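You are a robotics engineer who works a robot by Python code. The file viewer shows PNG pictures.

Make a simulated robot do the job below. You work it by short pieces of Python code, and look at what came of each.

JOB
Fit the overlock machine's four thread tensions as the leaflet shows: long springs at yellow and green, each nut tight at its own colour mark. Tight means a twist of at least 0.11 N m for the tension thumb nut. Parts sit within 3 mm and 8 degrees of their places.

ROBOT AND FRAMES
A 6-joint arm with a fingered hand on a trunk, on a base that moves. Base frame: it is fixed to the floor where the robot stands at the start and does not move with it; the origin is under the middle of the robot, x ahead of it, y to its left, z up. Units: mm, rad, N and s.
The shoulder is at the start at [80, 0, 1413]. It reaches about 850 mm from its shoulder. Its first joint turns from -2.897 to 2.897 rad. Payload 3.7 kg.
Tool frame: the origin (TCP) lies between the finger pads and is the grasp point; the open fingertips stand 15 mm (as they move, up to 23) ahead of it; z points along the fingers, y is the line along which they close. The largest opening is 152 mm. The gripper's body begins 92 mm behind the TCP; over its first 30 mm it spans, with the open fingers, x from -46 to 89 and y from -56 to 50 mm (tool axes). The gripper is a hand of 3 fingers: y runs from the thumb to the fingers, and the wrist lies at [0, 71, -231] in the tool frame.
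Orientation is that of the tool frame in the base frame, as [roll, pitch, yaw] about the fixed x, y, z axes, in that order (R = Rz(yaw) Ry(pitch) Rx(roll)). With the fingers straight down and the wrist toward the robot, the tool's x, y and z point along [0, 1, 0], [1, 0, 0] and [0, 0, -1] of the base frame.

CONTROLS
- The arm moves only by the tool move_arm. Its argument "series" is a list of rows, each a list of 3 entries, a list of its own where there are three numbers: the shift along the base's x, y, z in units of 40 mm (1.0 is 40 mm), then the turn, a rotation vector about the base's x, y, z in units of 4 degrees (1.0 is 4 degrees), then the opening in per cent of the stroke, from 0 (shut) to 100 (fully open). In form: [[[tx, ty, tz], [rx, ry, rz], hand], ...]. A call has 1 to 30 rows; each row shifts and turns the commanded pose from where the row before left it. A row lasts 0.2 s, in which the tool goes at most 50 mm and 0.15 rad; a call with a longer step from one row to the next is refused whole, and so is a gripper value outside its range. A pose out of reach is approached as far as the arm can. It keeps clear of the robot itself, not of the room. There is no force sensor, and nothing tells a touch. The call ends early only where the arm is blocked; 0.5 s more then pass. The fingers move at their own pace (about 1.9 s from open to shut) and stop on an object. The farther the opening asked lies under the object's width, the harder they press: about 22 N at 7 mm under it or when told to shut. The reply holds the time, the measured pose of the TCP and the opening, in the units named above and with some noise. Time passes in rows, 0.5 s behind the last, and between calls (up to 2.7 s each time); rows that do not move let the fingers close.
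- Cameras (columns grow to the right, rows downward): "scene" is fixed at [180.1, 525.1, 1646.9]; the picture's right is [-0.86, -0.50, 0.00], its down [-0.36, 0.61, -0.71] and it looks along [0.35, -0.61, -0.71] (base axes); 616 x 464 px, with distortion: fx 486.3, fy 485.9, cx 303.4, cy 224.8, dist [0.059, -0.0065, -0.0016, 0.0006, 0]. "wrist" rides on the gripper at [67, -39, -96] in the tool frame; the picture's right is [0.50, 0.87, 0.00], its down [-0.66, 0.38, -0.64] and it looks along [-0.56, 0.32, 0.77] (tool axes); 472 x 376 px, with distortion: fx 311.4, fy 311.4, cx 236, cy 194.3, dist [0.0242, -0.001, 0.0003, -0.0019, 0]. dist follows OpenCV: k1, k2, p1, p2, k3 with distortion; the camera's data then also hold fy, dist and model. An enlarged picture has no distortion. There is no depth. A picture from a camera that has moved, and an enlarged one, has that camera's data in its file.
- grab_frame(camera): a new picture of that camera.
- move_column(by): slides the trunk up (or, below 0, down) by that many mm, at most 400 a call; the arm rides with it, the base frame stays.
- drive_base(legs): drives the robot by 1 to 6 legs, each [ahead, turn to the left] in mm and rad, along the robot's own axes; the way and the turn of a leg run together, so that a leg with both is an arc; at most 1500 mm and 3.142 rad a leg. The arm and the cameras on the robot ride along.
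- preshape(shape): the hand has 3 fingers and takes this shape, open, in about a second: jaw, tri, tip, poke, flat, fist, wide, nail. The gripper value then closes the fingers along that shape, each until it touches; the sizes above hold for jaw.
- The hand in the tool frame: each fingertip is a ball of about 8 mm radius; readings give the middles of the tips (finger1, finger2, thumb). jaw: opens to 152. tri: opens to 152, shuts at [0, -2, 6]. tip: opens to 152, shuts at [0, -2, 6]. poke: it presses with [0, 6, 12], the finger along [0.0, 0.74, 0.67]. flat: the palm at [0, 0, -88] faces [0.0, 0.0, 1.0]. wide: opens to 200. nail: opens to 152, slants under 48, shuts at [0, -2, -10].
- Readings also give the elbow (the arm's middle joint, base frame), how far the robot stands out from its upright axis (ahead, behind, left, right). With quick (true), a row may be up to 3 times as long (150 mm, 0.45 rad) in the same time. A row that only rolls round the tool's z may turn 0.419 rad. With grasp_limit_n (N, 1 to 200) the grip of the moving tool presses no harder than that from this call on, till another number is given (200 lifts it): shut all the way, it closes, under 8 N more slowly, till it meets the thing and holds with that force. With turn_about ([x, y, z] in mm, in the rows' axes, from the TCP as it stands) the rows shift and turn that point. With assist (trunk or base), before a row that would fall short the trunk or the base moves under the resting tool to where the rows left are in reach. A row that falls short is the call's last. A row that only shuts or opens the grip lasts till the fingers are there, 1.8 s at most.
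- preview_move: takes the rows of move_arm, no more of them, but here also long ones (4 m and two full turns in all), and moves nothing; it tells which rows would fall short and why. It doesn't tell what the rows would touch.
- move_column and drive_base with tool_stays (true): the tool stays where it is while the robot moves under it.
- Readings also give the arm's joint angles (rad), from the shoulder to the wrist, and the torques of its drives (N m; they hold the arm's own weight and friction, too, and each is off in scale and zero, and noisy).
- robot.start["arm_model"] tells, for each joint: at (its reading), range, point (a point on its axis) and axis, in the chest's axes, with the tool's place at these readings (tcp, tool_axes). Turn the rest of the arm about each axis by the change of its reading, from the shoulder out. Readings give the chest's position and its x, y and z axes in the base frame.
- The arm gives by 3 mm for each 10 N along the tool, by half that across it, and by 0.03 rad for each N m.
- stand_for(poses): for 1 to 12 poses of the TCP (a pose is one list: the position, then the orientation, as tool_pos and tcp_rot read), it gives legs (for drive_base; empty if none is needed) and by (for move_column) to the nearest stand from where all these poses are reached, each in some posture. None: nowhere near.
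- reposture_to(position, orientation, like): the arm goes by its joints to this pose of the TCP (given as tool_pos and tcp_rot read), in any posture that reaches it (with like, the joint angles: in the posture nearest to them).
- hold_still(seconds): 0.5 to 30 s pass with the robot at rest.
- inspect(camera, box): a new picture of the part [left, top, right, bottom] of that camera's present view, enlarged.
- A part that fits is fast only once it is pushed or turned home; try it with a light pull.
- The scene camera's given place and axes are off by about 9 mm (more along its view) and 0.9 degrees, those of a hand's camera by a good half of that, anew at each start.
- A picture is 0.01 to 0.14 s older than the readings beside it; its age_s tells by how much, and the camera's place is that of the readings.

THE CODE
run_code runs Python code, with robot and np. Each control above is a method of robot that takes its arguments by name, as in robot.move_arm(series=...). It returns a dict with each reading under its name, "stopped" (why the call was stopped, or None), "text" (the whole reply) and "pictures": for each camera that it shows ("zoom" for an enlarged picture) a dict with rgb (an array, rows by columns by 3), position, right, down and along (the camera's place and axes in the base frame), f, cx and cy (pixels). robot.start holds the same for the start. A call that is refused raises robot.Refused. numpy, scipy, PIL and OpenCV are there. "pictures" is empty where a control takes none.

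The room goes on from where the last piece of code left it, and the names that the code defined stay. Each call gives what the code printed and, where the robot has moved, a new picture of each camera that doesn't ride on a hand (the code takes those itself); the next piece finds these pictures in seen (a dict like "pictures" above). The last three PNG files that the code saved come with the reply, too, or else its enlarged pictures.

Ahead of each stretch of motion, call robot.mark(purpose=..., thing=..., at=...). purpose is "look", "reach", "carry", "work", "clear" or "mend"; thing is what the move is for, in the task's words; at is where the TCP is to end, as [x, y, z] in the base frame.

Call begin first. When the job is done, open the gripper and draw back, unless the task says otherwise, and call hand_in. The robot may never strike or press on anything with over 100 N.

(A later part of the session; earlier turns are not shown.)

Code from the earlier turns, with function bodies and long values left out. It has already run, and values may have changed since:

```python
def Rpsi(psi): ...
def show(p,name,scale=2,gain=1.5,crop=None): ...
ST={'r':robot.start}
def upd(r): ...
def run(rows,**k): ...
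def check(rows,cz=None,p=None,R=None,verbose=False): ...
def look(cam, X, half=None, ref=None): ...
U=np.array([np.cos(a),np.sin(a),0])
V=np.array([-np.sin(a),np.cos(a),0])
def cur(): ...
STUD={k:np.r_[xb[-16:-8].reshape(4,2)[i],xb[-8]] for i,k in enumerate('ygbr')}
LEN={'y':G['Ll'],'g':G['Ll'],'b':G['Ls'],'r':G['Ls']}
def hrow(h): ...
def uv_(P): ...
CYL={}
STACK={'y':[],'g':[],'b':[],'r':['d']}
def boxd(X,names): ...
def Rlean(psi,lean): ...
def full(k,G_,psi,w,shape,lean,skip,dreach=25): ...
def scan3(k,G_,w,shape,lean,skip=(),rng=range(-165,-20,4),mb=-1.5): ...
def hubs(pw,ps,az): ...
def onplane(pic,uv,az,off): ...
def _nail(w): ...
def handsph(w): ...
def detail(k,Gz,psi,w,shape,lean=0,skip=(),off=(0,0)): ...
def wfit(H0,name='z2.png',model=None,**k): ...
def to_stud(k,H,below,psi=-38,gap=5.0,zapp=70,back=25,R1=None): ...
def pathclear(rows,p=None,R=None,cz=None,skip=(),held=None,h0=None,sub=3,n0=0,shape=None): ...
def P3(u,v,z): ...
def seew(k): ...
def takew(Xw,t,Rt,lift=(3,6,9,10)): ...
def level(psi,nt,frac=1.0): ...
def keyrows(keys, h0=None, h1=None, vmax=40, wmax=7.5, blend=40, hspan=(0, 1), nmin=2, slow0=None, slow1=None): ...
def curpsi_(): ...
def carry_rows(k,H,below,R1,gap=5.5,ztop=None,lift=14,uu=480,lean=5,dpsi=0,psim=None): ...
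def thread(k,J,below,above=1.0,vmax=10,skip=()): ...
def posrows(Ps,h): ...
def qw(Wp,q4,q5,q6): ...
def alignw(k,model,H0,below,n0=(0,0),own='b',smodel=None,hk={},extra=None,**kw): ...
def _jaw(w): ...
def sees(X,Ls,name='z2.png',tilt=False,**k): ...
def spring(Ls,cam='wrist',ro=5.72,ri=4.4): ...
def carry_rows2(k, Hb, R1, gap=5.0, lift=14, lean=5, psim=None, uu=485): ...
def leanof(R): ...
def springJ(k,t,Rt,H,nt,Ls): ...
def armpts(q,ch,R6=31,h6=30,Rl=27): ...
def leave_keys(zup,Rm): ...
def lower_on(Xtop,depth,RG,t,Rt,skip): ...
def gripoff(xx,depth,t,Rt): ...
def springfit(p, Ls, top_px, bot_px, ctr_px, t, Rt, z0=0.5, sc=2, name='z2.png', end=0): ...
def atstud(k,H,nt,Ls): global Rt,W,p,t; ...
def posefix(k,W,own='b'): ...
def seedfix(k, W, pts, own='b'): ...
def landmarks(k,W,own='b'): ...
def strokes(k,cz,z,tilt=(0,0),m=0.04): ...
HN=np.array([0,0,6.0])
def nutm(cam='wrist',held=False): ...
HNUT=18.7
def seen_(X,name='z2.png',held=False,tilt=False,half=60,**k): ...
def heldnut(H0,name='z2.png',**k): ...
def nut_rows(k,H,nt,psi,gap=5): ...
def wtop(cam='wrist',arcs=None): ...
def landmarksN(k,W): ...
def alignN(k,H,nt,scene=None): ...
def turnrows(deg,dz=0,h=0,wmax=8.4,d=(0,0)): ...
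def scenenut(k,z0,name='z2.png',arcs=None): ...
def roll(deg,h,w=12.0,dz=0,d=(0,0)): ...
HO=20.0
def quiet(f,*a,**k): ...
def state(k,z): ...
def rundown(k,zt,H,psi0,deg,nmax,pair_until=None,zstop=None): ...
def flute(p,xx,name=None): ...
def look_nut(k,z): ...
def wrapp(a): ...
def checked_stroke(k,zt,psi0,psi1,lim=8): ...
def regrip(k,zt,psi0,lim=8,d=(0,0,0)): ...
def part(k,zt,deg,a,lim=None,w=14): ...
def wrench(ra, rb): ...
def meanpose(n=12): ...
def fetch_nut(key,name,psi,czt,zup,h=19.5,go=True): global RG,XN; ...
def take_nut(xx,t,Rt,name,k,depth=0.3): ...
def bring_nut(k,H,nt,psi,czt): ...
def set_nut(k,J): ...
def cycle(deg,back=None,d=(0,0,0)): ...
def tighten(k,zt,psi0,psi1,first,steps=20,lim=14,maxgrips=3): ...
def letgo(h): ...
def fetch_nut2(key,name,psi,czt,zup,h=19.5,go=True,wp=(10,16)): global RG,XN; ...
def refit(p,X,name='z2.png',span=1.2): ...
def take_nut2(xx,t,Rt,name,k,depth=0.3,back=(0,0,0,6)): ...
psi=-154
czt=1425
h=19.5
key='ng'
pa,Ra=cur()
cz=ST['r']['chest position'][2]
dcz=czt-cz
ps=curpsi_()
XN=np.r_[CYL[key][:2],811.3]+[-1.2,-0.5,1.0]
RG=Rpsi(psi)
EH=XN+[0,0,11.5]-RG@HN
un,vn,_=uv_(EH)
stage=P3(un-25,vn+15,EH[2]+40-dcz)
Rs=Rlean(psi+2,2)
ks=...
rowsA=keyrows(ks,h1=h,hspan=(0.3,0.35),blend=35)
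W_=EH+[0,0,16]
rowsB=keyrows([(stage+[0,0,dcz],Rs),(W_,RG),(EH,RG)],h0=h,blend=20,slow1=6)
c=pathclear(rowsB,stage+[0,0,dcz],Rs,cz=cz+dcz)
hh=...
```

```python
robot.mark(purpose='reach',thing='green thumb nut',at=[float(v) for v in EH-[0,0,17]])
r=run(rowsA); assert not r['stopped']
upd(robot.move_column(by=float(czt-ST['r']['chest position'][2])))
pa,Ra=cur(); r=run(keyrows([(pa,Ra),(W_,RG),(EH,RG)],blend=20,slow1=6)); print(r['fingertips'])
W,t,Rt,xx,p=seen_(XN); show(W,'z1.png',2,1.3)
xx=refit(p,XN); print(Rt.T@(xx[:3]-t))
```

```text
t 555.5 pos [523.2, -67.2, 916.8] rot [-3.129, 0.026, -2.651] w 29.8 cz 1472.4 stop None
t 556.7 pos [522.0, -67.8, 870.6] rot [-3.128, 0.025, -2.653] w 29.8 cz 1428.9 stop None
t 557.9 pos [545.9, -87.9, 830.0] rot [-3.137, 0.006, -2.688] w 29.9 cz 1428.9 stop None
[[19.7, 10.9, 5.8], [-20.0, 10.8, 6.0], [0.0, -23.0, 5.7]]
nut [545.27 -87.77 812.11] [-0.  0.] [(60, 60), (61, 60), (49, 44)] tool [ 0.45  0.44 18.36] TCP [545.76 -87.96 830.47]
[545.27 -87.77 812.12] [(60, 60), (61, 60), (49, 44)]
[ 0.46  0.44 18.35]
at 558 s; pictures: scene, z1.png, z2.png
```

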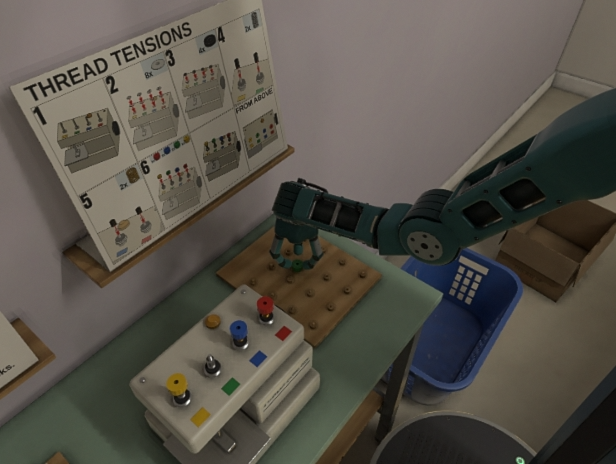

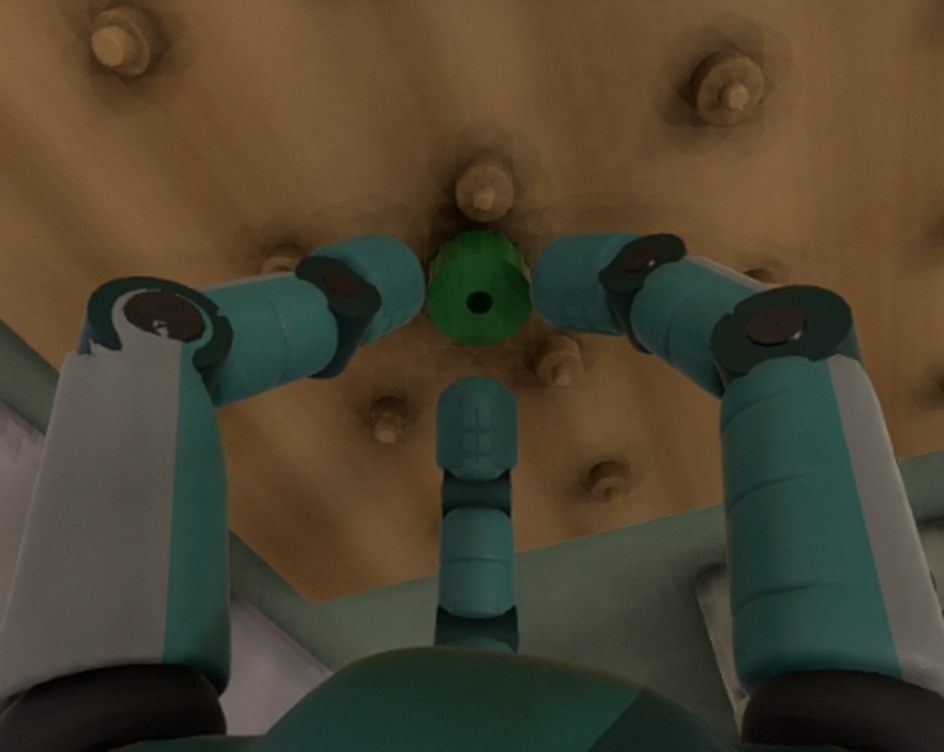

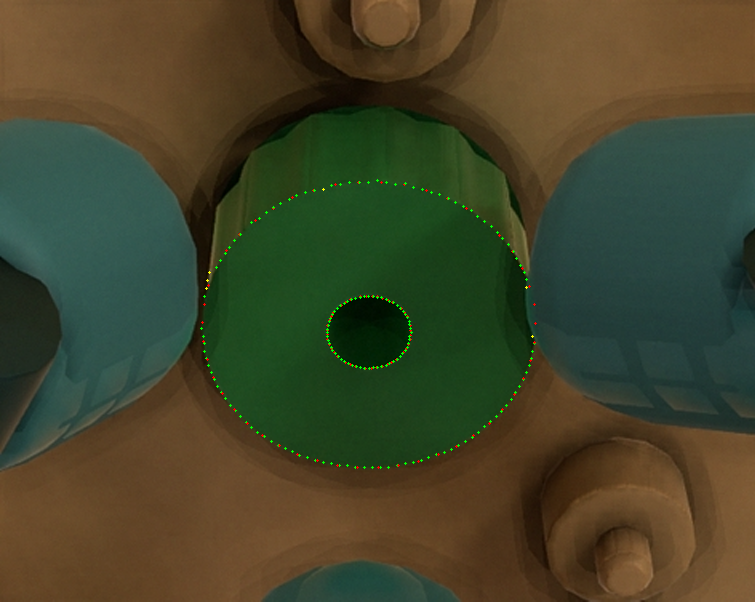

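```python
H,nt,xx,p=take_nut2(xx,t,Rt,'green thumb nut','g',depth=0.7,back=(0,0,0,0))
```

```text
step [ -0.5    0.19 -17.66]
  4 rows, joint margin 0.81, reach margin 27, side set() {'peg1': 7.1, 'pin1': 10.0, 'peg2': 10.6, 'pin2': 12.7, 'peg5': 18.7, 'pin5': 18.9}
t 559.8 pos [544.5, -86.7, 812.6] rot [-3.137, 0.006, -2.688] w 23.5 cz 1428.8 stop None
[[15.0, 9.2, 5.1], [-17.5, 9.4, 6.3], [-0.3, -18.6, 6.2]]
t 560.9 pos [543.5, -86.2, 840.0] rot [-3.136, 0.006, -2.688] w 23.1 cz 1428.9 stop None
[[15.4, 8.9, 5.9], [-17.5, 9.4, 6.3], [-0.3, -18.6, 6.2]]
nut in tool [-0.92 -0.09  0.15] tilt [0.42 0.12] axis in tool [-0.77 -0.33] [(60, 60), (37, 37), (38, 31)]
at 561 s; pictures: scene, z2.png
```

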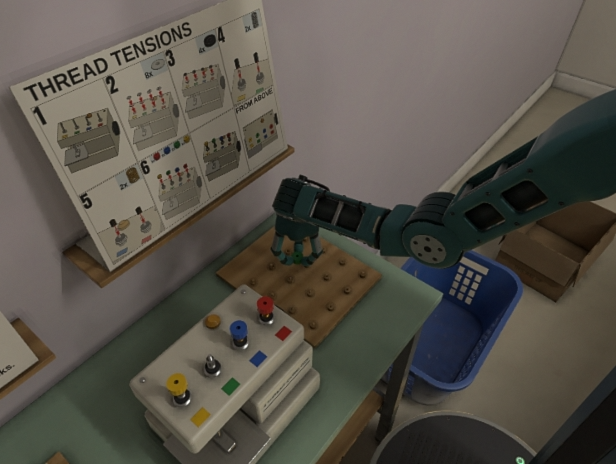

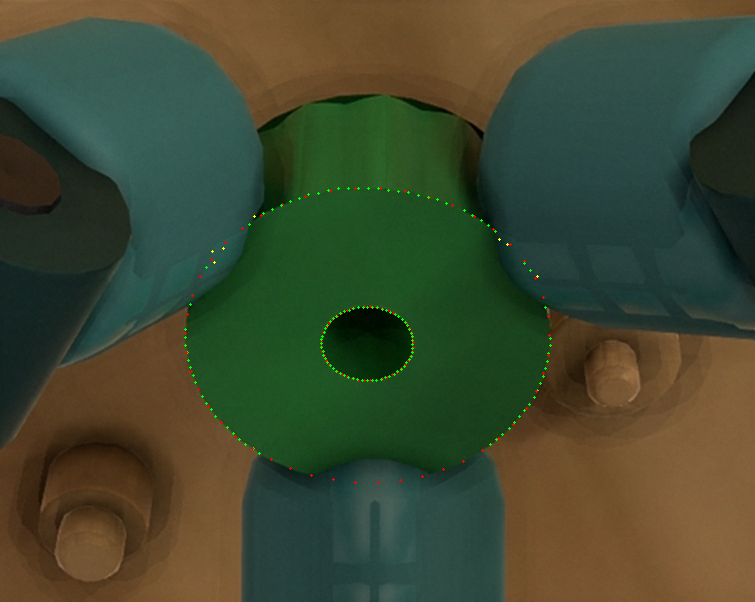

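```python
CYL.pop('ng')
pa,Ra=cur(); cz=ST['r']['chest position'][2]; czt=1475; dcz=czt-cz; print(uv_(pa))
for psi in (-68.5,):
    R1=Rpsi(psi); Hb=H-nt*HNUT; T=STUD['g']+[0,0,LEN['g']+5]-R1@Hb-[0.3,0.2,0.6]; ut,vt,zt_=uv_(T)
    rows=keyrows([(pa+[0,0,dcz],Ra),(P3(490,135,1022),Rlean(-112,2)),(P3(485,vt-55,zt_+10),None),(T+[0,0,10],R1),(T,R1)],blend=40,slow1=7)
    pathclear(rows,pa+[0,0,dcz],Ra,cz=czt,skip=('studg',),held=(13,19.5))
for ps_ in range(-68,-165,-8):
    print(ps_,[quiet(pathclear,hrow(hh),STUD['g']+[0,0,LEN['g']+8.2],Rpsi(ps_),cz=1473,skip=('studg','springg','stackg'),held=(12,-20))['c'].get('nuty') for hh in (0,18.5,20,24.5)])
```

```text
[550.61  15.36 839.78]
  15 rows, joint margin 0.07, reach margin 49, side {'B'} {'springg': 14.2, 'nutb': 19.3, 'nutr': 27.8, 'nuty': 31.4, 'studb': 32.1, 'stackg': 35.3}
-68 [27.8, 27.5, 27.5, 27.4]
-76 [26.0, 25.8, 25.6, 25.3]
-84 [21.8, 21.4, 21.2, 20.7]
-92 [17.3, 16.8, 16.6, 15.7]
-100 [13.1, 12.4, 12.0, 10.9]
-108 [9.7, 8.7, 8.2, 6.7]
-116 [7.1, 6.0, 5.4, 3.4]
-124 [5.6, 4.5, 3.9, 1.4]
-132 [5.3, 4.1, 3.6, 1.0]
-140 [6.2, 5.0, 4.4, 2.1]
-148 [8.1, 7.0, 6.5, 4.8]
-156 [11.1, 10.2, 9.8, 8.5]
-164 [14.9, 14.3, 14.0, 13.0]
at 561 s; pictures: none, as the robot has not moved
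```

```python
J=bring_nut('g',H,nt,-68.5,1475)
```

```text
1 rows, joint margin 0.85, reach margin 46, side set() {'pin1': 40.3, 'peg1': 44.5, 'pin2': 45.4, 'peg2': 49.5, 'shelf': 50.6, 'pin5': 51.3}
  1 rows, joint margin 0.85, reach margin 46, side set() {'shelf': 41.5, 'leaflet': 55.1, 'arm-shelf': 60.2, 'pin1': 62.1, 'peg1': 66.9, 'pin2': 67.1}
t 562.1 pos [543.9, -87.3, 885.0] rot [-3.137, 0.006, -2.688] w 23.1 cz 1471.6 stop None
  15 rows, joint margin 0.07, reach margin 51, side {'B'} {'springg': 14.2, 'nutb': 19.3, 'nutr': 27.9, 'nuty': 31.4, 'studb': 32.1, 'stackg': 35.3}
[0.82 0.78 0.74 0.68 0.56 0.45 0.37 0.32 0.28 0.23 0.18 0.13 0.09 0.07 0.08]
t 565.4 pos [487.4, 267.6, 1025.5] rot [3.141, 0.002, -1.196] w 23.4 cz 1471.6 stop None
[-0.616, 0.412, 0.0, 1.616, -0.157, -1.349, -2.92] [1.571, 0.0]
 held [-1.17 -0.07 -0.07] tilt [-0.18  1.17] coarse [0.98 0.   1.  ] pose fix [ 0.79  0.04  0.61 -0.56 -0.44 -1.71] 
  [('wh', 60, 60), ('wh', 36, 36), ('wh', 21, 21), ('ww', 9, 8), ('ww', 36, 36), ('ww', 28, 27), ('ww', 36, 36), ('ww', 0, 0), ('ww', 12, 9)] 
  to tip [ 0.03 -0.99 -6.33]
at 565 s; pictures: scene, z0.png
```

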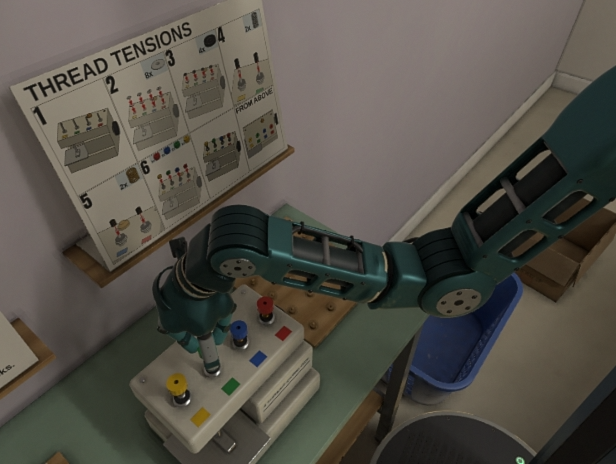

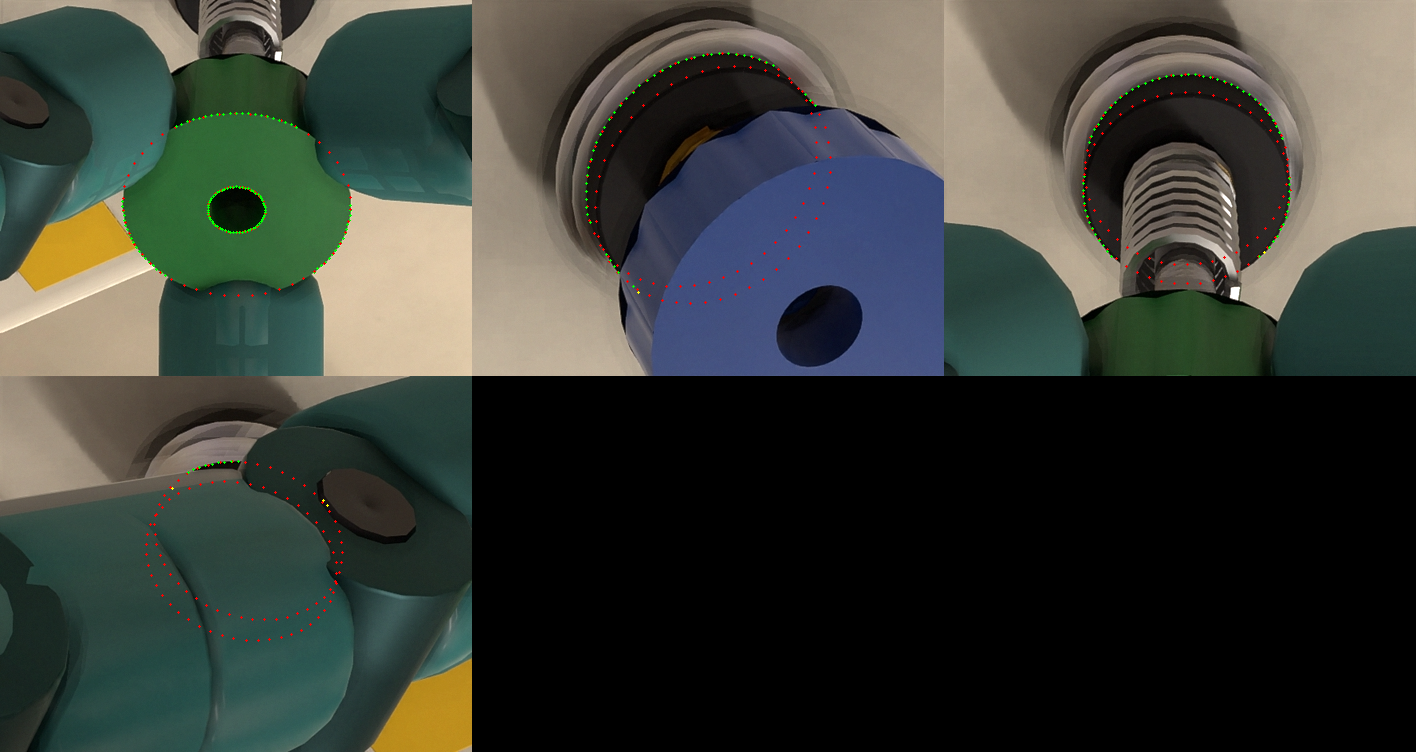

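```python
J=set_nut('g',J)
```

```text
t 567.3 pos [487.9, 266.5, 1013.2] rot [3.141, 0.002, -1.196] w 23.7 cz 1470.5 stop None
[0.67, 11.72, 1.64, 5.19, -0.24, 0.29, -0.02]
 held [-1.08 -0.27 -0.46] tilt [0.15 0.26] coarse [0.84 1.12 1.56] pose fix [ 0.77  1.16  1.22 -0.8  -0.2  -1.8 ] 
  [('wh', 60, 60), ('wh', 37, 37), ('wh', 21, 21), ('ww', 11, 9), ('ww', 36, 34), ('ww', 25, 23), ('ww', 36, 36), ('ww', 0, 0), ('ww', 0, 0)] 
  to tip [-0.08 -0.05  6.01]
at 567 s; pictures: scene, z0.png
```

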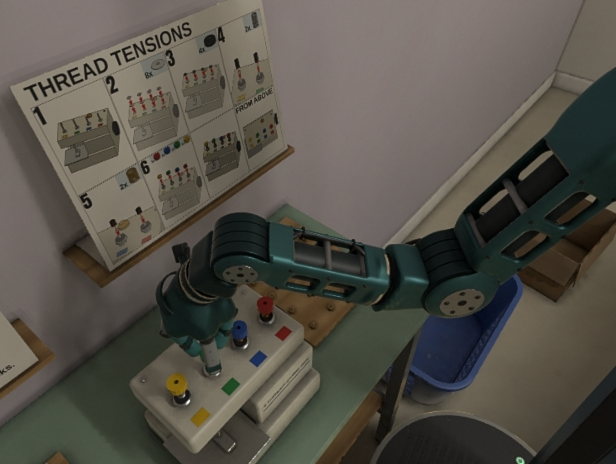

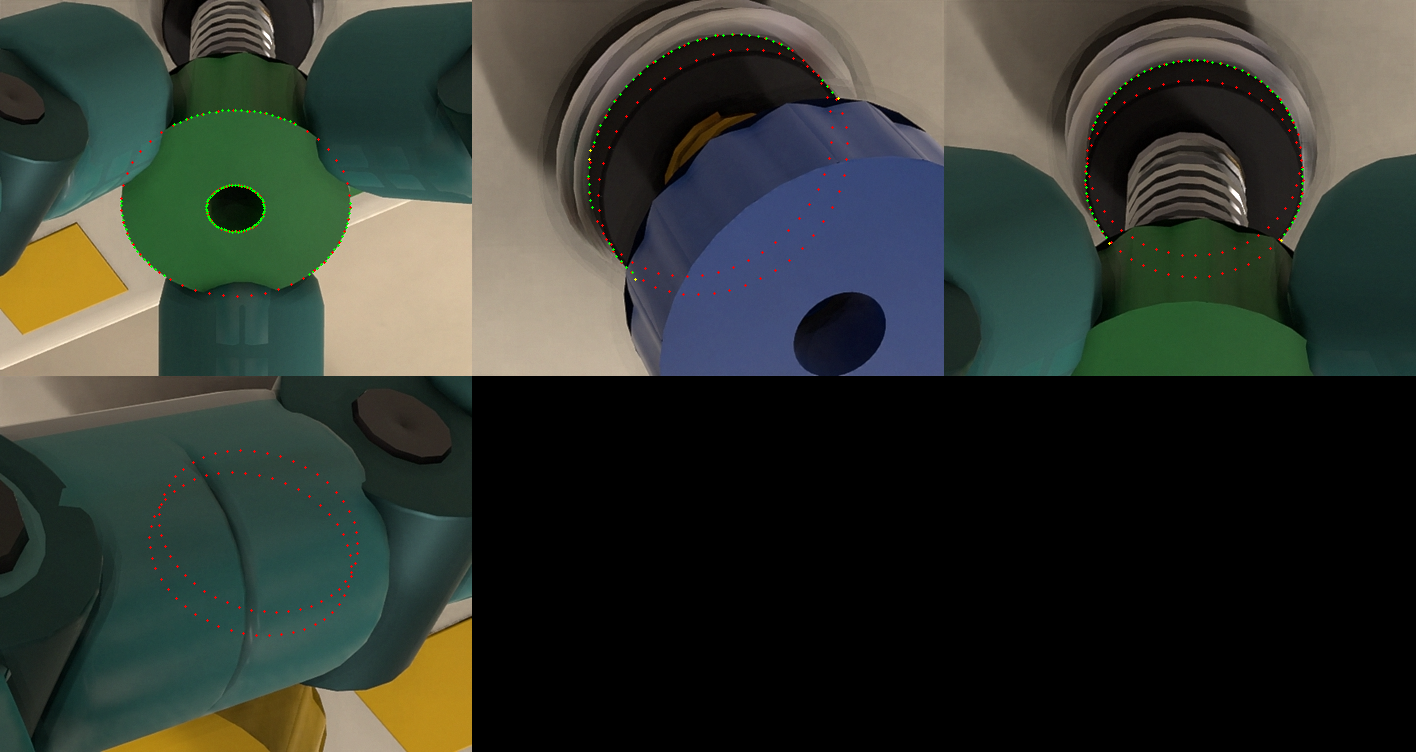

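```python
k='g'; psi0=-68.5; psi1=-158.5; deg=90
Hx=np.r_[J['H'][:2],0]; dd=(Rpsi(curpsi_())-Rpsi(psi1))@Hx; print(dd)
rows=roll(psi1-curpsi_(),0,w=13,dz=-0.27,d=dd[:2])
c=pathclear(rows,skip=('studg','springg','stackg'),held=(12,-20)); assert c['m']>5 and c['lim']>0.005
robot.mark(purpose='work',thing='green thumb nut',at=[float(v) for v in cur()[0]-[0,0,4]])
r=run(rows); print(r['joint angles'])
zt,H=state(k,STUD[k][2]+LEN[k]+12.2)
```

```text
[-1.25  0.95  0.  ]
  8 rows, joint margin 0.07, reach margin 53, side {'B'} {'nuty': 8.8, 'nutb': 12.9, 'study': 21.7, 'studb': 26.0, 'springy': 26.7, 'springb': 30.6}
t 569.5 pos [486.1, 266.9, 1012.4] rot [-3.14, -0.002, -2.771] w 22.6 cz 1470.5 stop None
[-0.717, 0.682, 0.0, 1.077, -0.705, -1.939, -1.426]
   top 12.08 in tool [-1.28  0.32 -0.49] psi -158.8 w 22.6 [1.84, 13.13, 1.54, 4.17, -0.62, -0.43, 0.04]
at 569 s; pictures: scene, z2.png, z1.png
```

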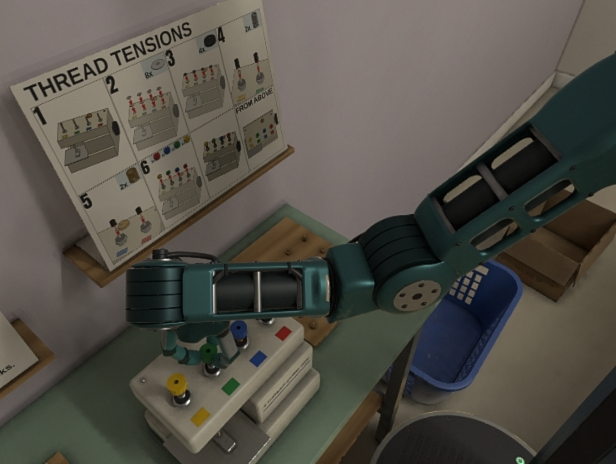

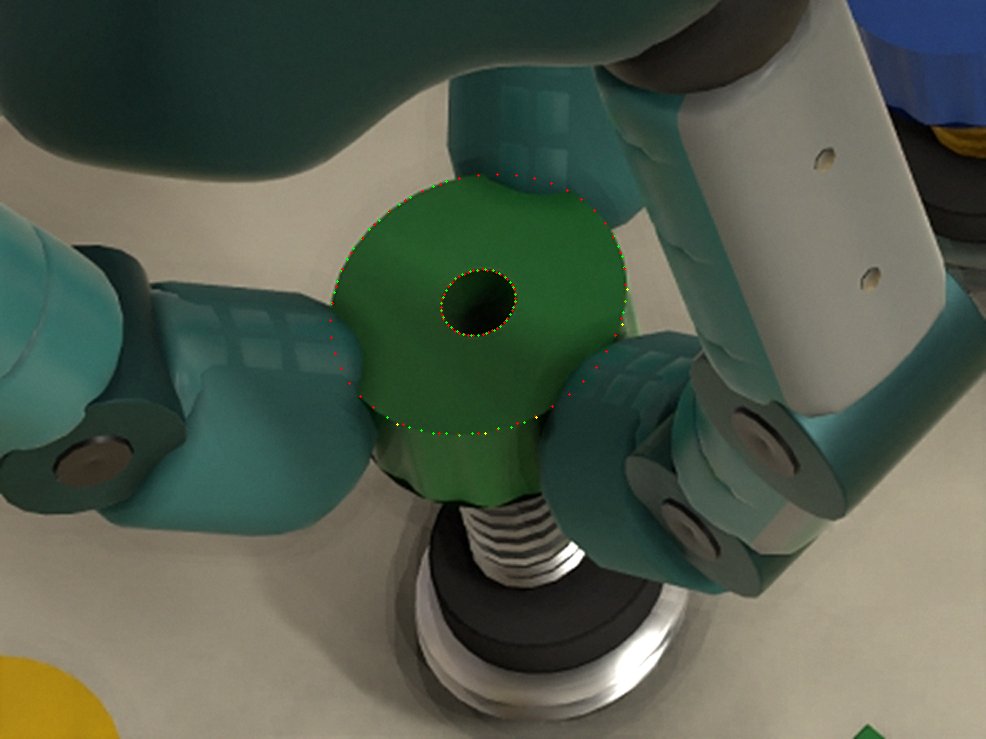

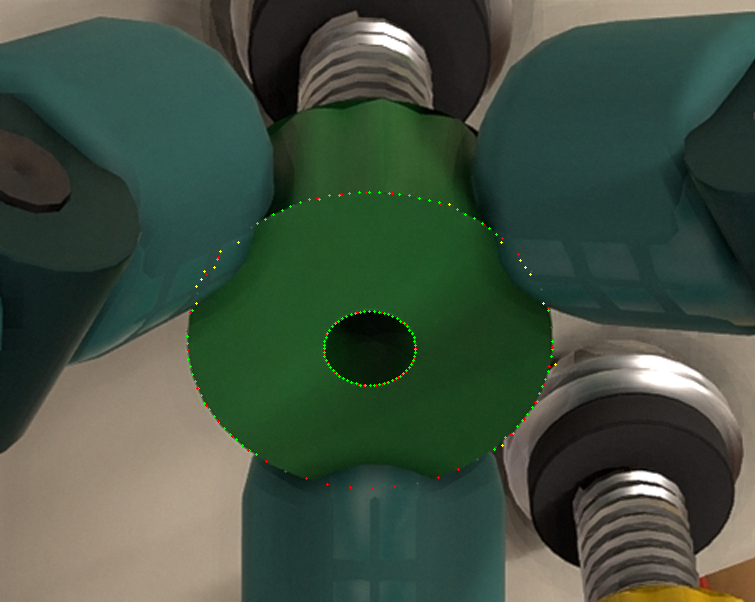

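```python
HT=np.array([0.3,0.3,-0.1])
e=H-HT; d=cur()[1]@np.r_[e[:2]*0.85,0]+[0,0,1.2]; print(d)
r=run(cycle(deg,back=psi0-curpsi_(),d=d),grasp_limit_n=8)
z2,H=state(k,zt-deg/360); print('advance',zt-z2); zt=z2
```

```text
[1.24 0.5  1.2 ]
t 572.3 pos [485.7, 268.0, 1011.8] rot [-3.14, 0.002, -2.763] w 24.0 cz 1470.2 stop None
   top 11.87 in tool [-0.49 -0.25 -1.6 ] psi -158.3 w 24.0 [1.62, 16.71, 1.69, 5.65, -1.35, 0.22, 0.27]
advance 0.2109171892042241
at 572 s; pictures: scene, z2.png, z1.png
```

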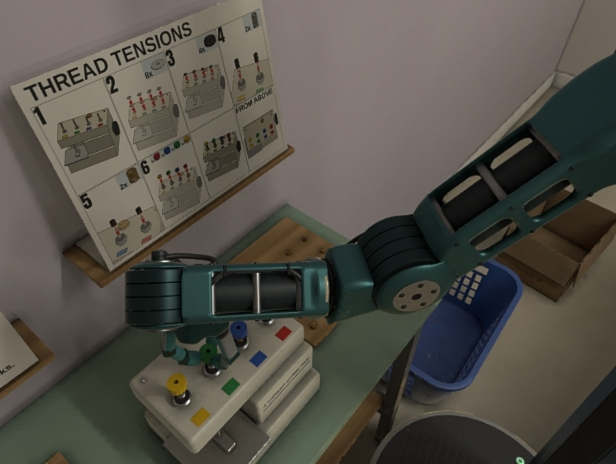

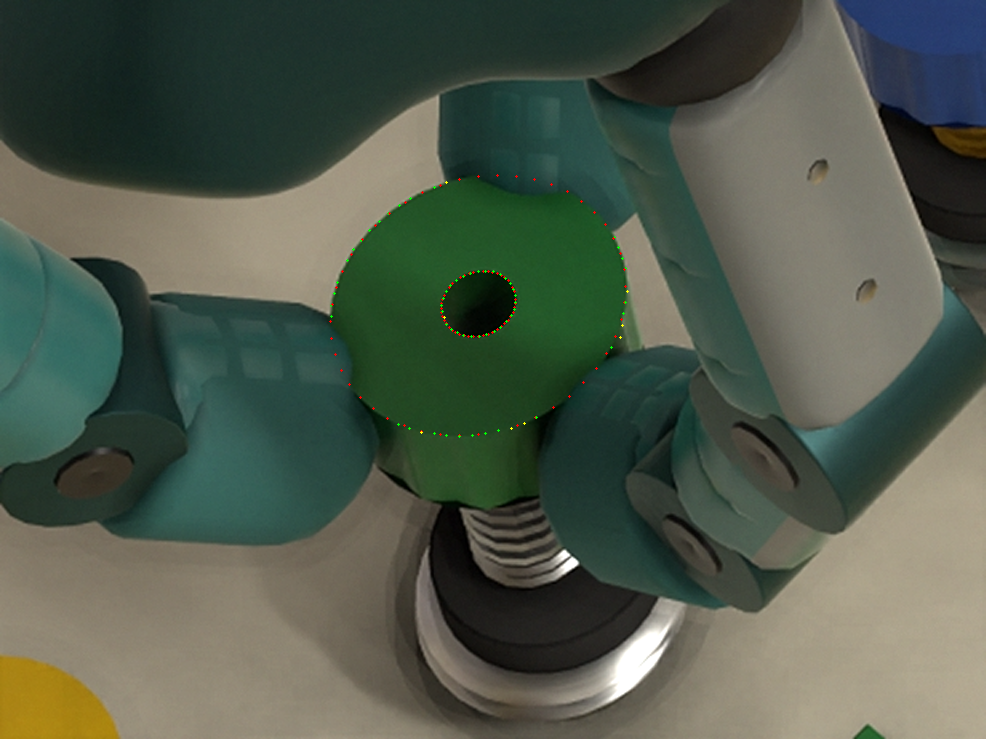

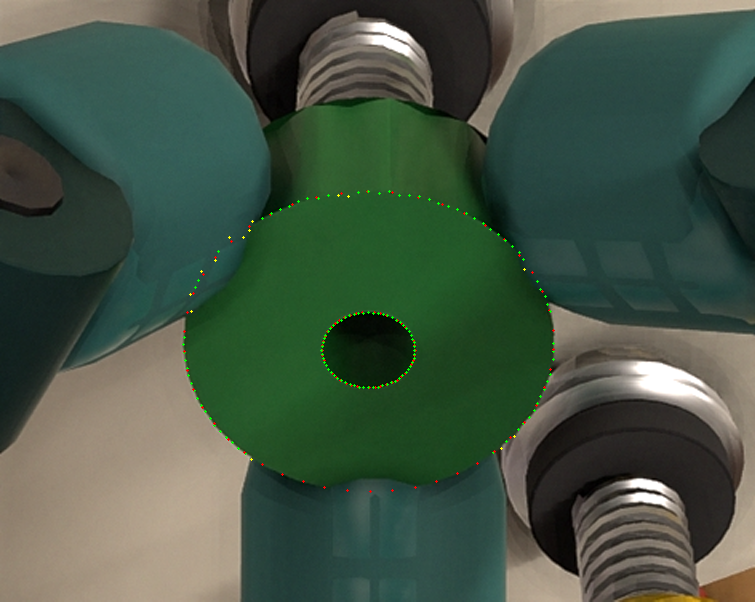

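```python
HT=np.array([0.3,0.3,0.2])
zt,H=rundown(k,zt,H,psi0,deg,16,pair_until=8.36,zstop=8.6)
```

```text
top 11.49 in tool [-0.02  0.8  -0.13] psi -158.3 w 20.7 [0.68, 15.51, 1.5, 4.61, -0.54, -0.07, 0.03]
     t 577.6 advance 0.38 of 0.5
at 578 s; pictures: scene, z2.png, z1.png
```

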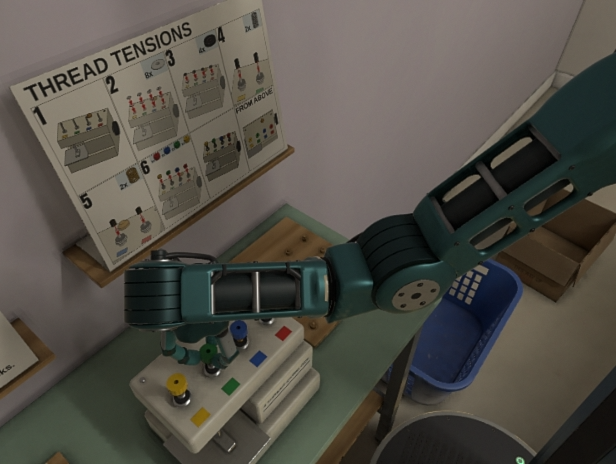

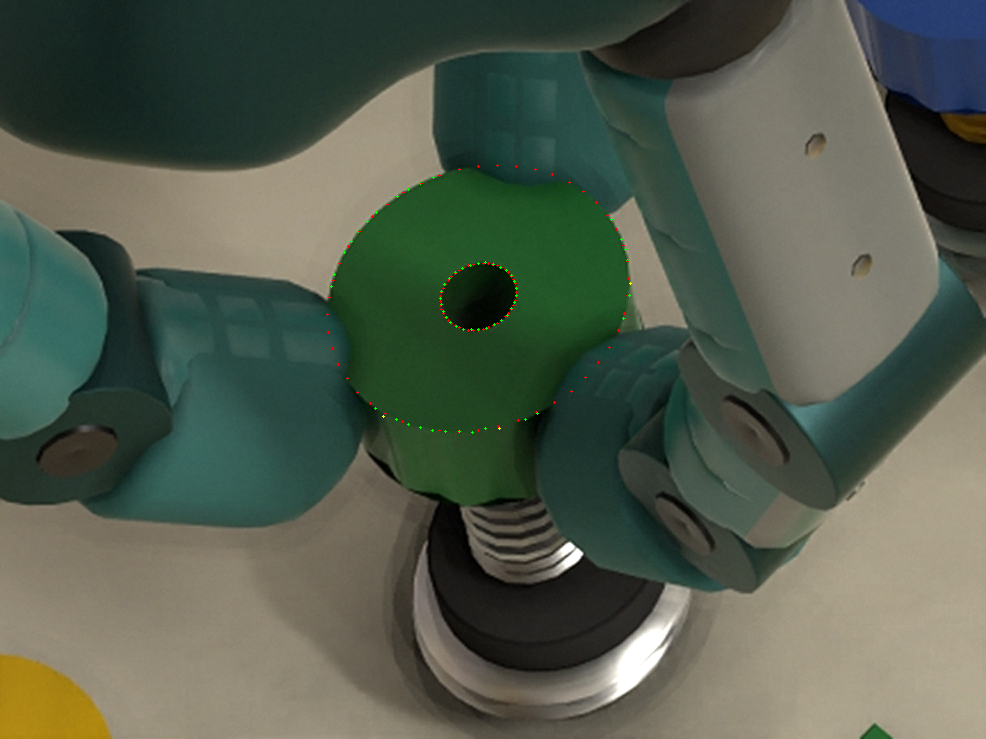

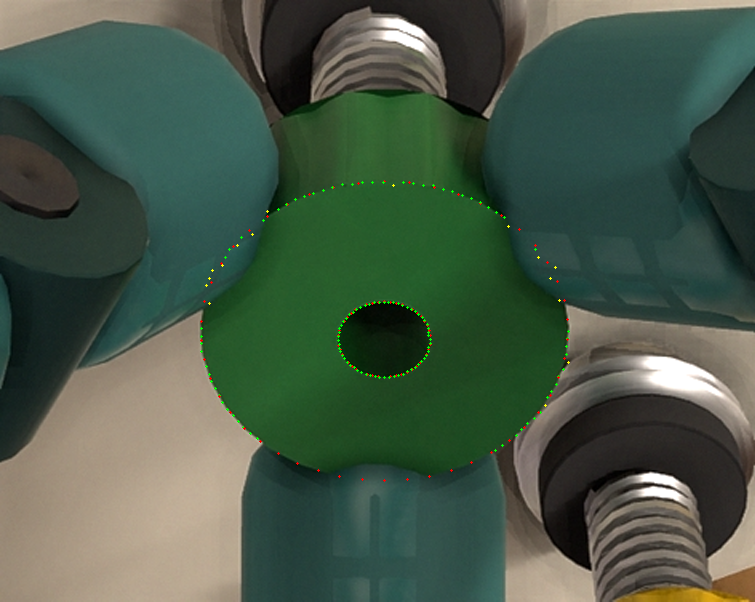

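```python
def rundown2(k,zt,H,psi0,deg,nmax,pair_until,zstop,tol=0.17):
    for i in range(nmax):
        ps_=curpsi_(); back=psi0-ps_
        if abs(back-deg)<1.2: back=deg
        top=zt-STUD[k][2]-LEN[k]
        if top<zstop: print('near the seat'); break
        two=top-2*deg/360>pair_until
        e=H-HT; d=cur()[1]@e*0.5 if np.abs(e).max()>0.7 else np.zeros(3)
        rows=cycle(deg,back=back,d=d)+(cycle(deg) if two else []); exp=deg/360*(2 if two else 1)
        r=quiet(run,rows,grasp_limit_n=8)
        if r['stopped']: print(r['text']); break
        z2,H=state(k,zt-exp); adv=zt-z2; zt=z2; print('     t',r['time_s'],'advance',round(adv,2),'of',round(exp,2))
        if adv<exp-tol or np.abs(H).max()>2.4 or not 17<r['gripper_width']<25: break
    return zt,H
zt,H=rundown2(k,zt,H,psi0,deg,4,8.36,8.6)
```

```text
top 11.05 in tool [-0.76  0.93 -0.52] psi -158.2 w 20.4 [1.29, 16.54, 1.68, 5.57, -0.73, 0.33, 0.2]
     t 583.0 advance 0.44 of 0.5
   top 10.59 in tool [ 0.41  0.33 -0.01] psi -158.5 w 20.7 [1.36, 15.38, 1.56, 5.24, -1.12, -0.08, 0.14]
     t 588.3 advance 0.46 of 0.5
   top 10.16 in tool [-0.33  0.97 -0.55] psi -158.3 w 21.5 [1.19, 16.79, 1.53, 6.06, -0.7, 0.28, 0.31]
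     t 593.5 advance 0.43 of 0.5
   top 9.76 in tool [ 0.51  1.33 -0.44] psi -158.4 w 21.6 [0.06, 17.06, 1.62, 5.86, -0.39, 0.43, 0.28]
     t 598.6 advance 0.4 of 0.5
at 599 s; pictures: scene, z2.png, z1.png
```

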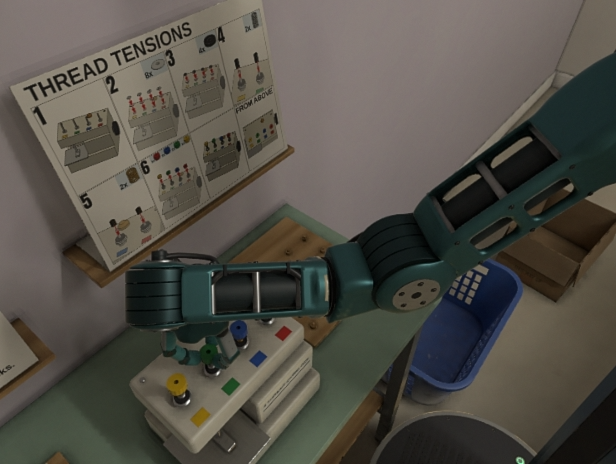

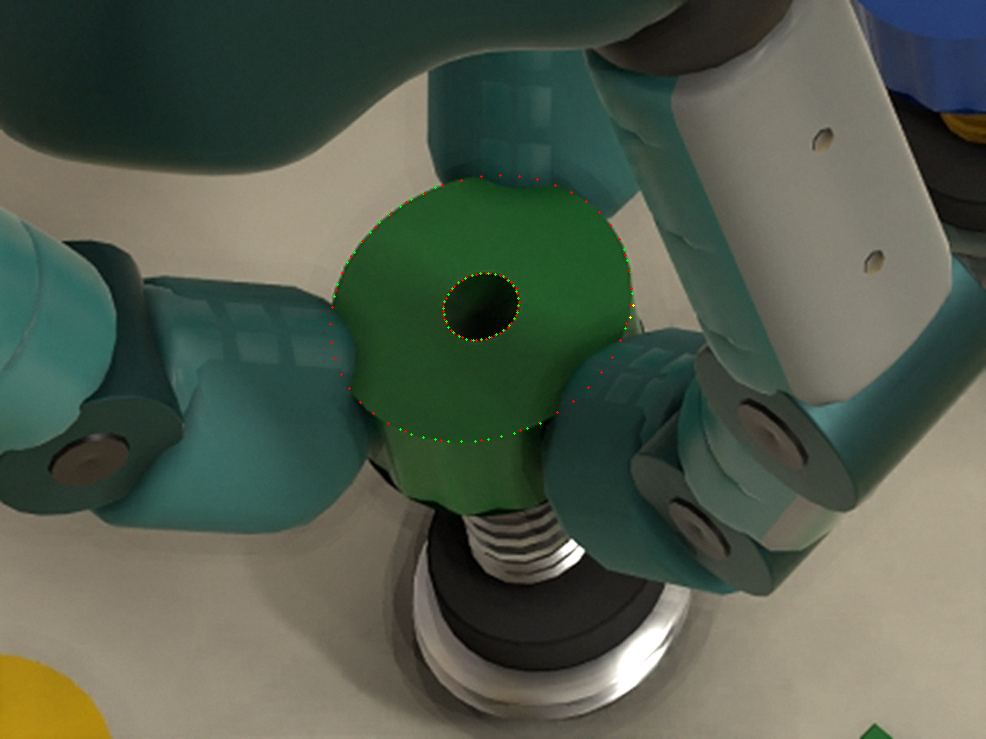

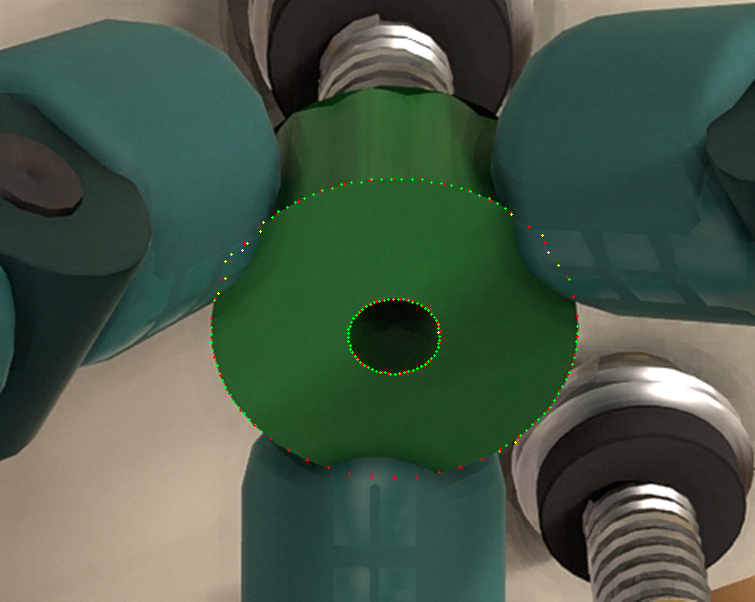

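```python
from PIL import Image
y0=look('scene',STUD['y']+[0,0,LEN['y']-2],half=22)
zt,H=rundown2(k,zt,H,psi0,deg,4,8.3,8.62)
y1=look('scene',STUD['y']+[0,0,LEN['y']-2],half=22)
Image.fromarray(np.hstack([y0['rgb'],y1['rgb']]).astype('uint8')).save('z0.png')
```

```text
top 9.2 in tool [-0.22  0.98  0.12] psi -158.2 w 20.6 [0.13, 16.88, 1.57, 5.54, -0.25, 0.34, 0.27]
     t 603.7 advance 0.56 of 0.5
   top 8.87 in tool [ 1.06  0.5  -0.39] psi -158.4 w 20.7 [-0.47, 17.05, 1.57, 5.53, -0.05, -0.26, 0.03]
     t 608.9 advance 0.33 of 0.5
   top 8.43 in tool [ 0.18 -0.11 -0.11] psi -158.1 w 22.1 [0.47, 16.7, 1.73, 5.42, -0.56, 0.04, 0.07]
     t 614.2 advance 0.43 of 0.5
near the seat
at 614 s; pictures: scene, z2.png, z1.png, z0.png
```

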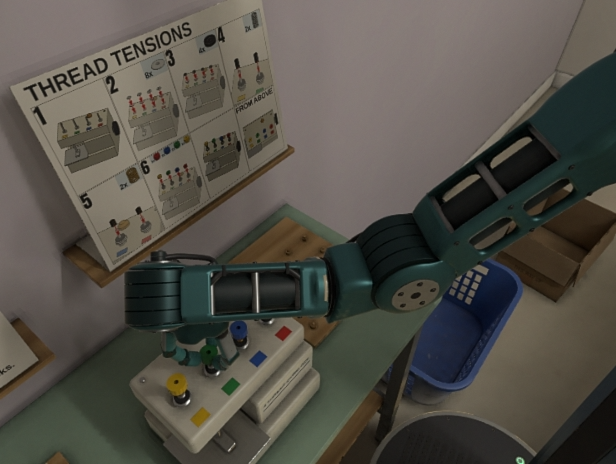

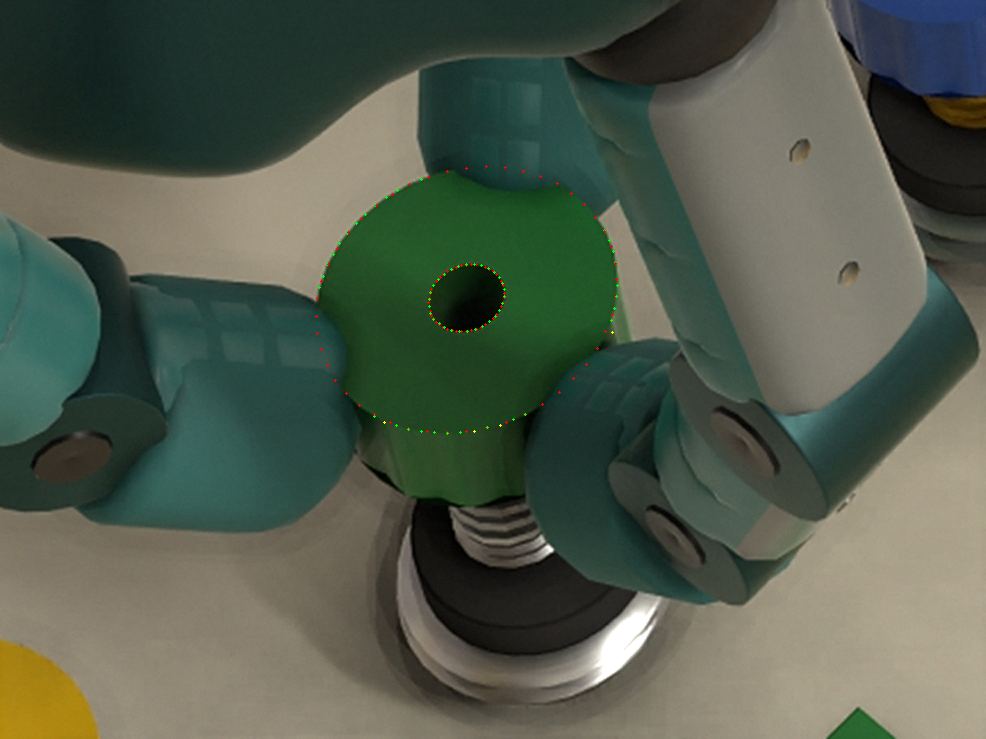

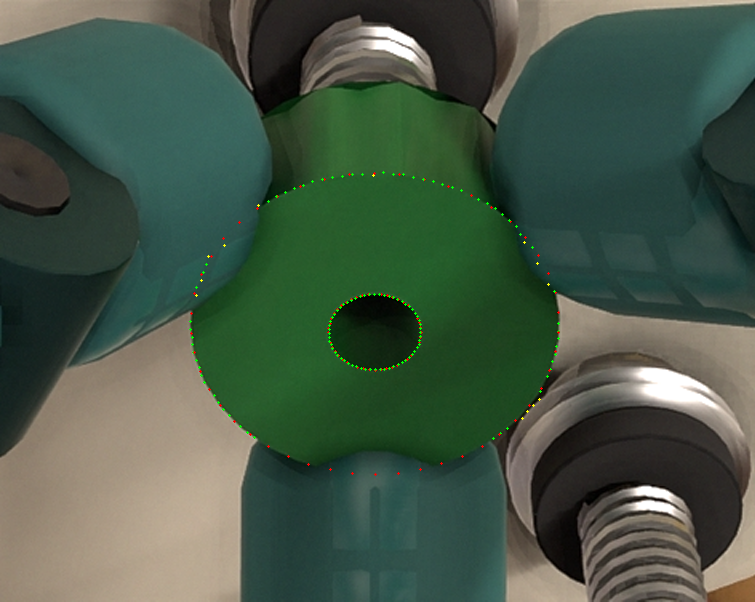

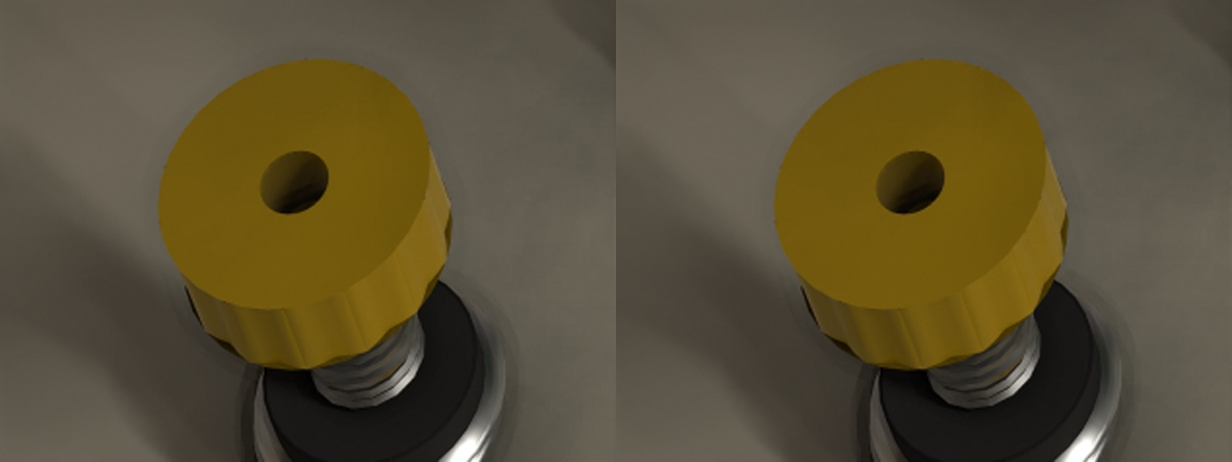

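```python
a=regrip(k,zt,psi0,lim=14)
s,a=part(k,zt-0.15,62,a,w=12)
if s<10: s,a=part(k,zt-0.22,curpsi_()-psi1,a,w=8)
```

```text
psi -68.3 flute 18.1 in hand 9.3 fit 0.19/1.36 H [ 0.44  0.58 -0.29] top None [0.09, 14.11, 1.59, 6.72, 0.0, 0.88, 0.11] 23.3
   psi -130.3 flute 10.4 in hand 12.1 fit 0.14/1.66 H [0.63 0.18 0.2 ] top 8.28 [0.54, 16.96, 1.75, 7.09, -1.01, 0.37, 0.18] 23.3
  t 620.5 turned 62.0 slip mod 25.7: 2.8
   psi -158.6 flute 11.8 in hand 16.1 fit 0.21/1.82 H [ 0.94 -0.33  0.29] top 8.22 [1.14, 18.81, 1.53, 6.67, -0.89, 0.03, 0.38] 23.2
  t 621.9 turned 28.3 slip mod 25.7: 4.0
at 622 s; pictures: scene, z2.png, z1.png
```

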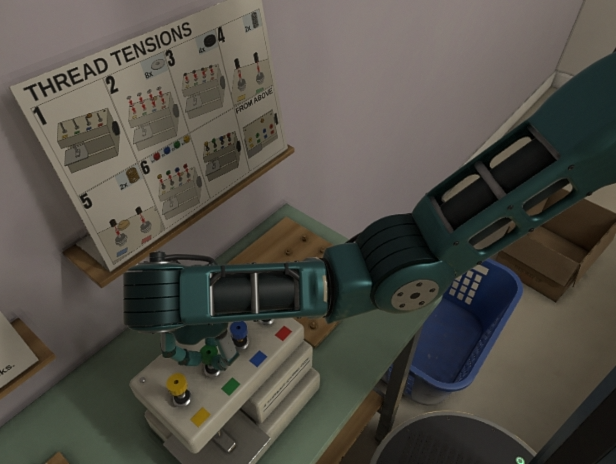

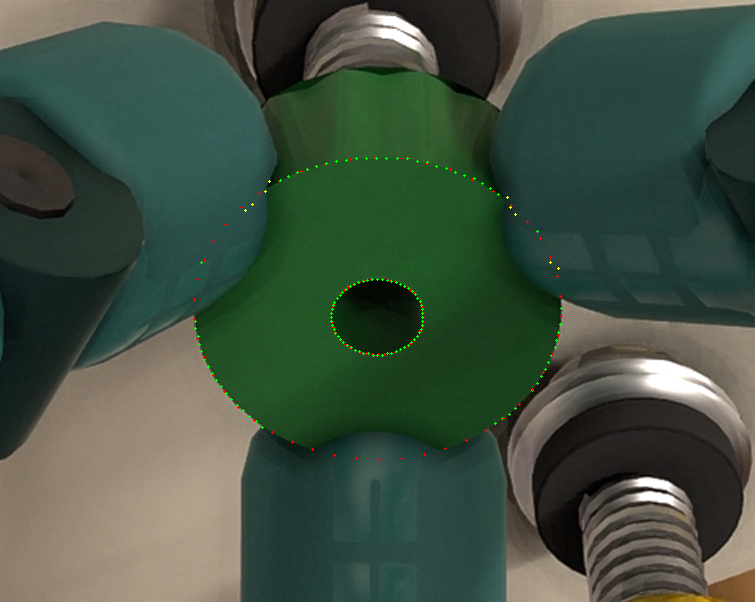

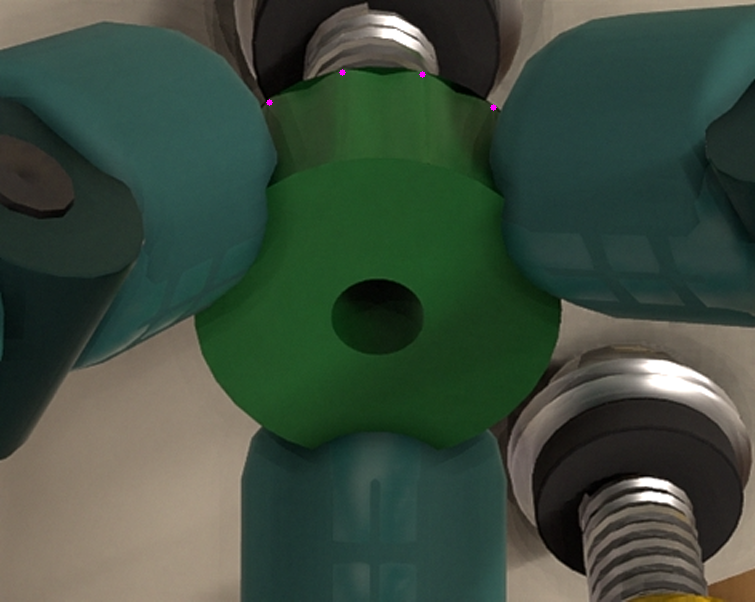

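```python
letgo(HO)
```

```text
t 623.9 pos [487.2, 268.7, 1009.0] rot [-3.138, 0.003, -2.772] w 30.1 cz 1470.3 stop None
 spring-on, mrad [ 0.92 -1.51 -3.69] [ 2.38 -3.37 -3.  ] joints [ 2.  3.  0. -5.  2.  2.  5.] wrench [ 0.68 -0.94  5.87  0.43 -0.13 -0.15]
at 624 s; pictures: scene
```

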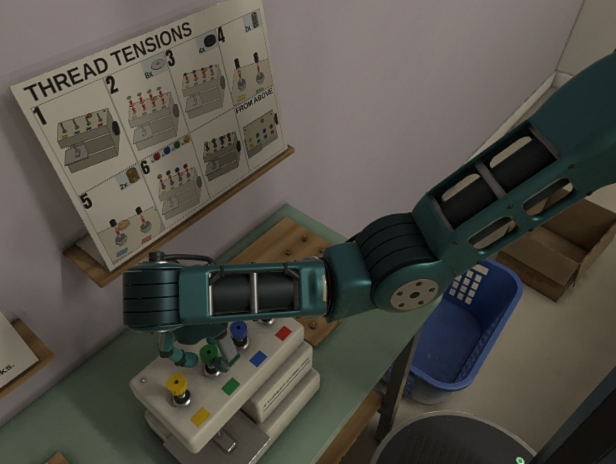

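```python
zt=STUD[k][2]+LEN[k]+8.22
quiet(run,roll(60,HO,w=23.9,dz=-0.4)+hrow(0),grasp_limit_n=14); a=look_nut(k,zt)
tot=0
for d_ in (34,26):
    p0_=a[0]; s,a=part(k,zt-0.1,d_,a,w=9); tot+=p0_-a[0]-s; print('   nut turned',round(p0_-a[0]-s,1),'total',round(tot,1))
    if s>0.5*d_: break
```

```text
psi -98.8 flute 13.7 in hand 9.6 fit 0.18/1.30 H [ 0.72 -0.05 -0.3 ] top None [0.35, 13.54, 1.71, 5.55, -0.42, 0.64, 0.12] 21.6
   psi -132.3 flute 17.6 in hand 21.4 fit 0.18/1.68 H [ 1.13 -0.84 -0.41] top 8.19 [1.24, 15.85, 1.98, 6.42, -1.29, 0.2, 0.29] 22.4
  t 627.4 turned 33.5 slip mod 25.7: 11.7
   nut turned 21.7 total 21.7
   psi -158.1 flute 25.0 in hand 3.1 fit 0.11/1.43 H [ 2.1  -1.24 -0.32] top 8.15 [1.57, 15.76, 1.74, 5.33, -1.32, -0.74, 0.25] 22.5
  t 628.6 turned 25.8 slip mod 25.7: 7.5
   nut turned 18.4 total 40.1
at 629 s; pictures: scene, z2.png, z1.png
```

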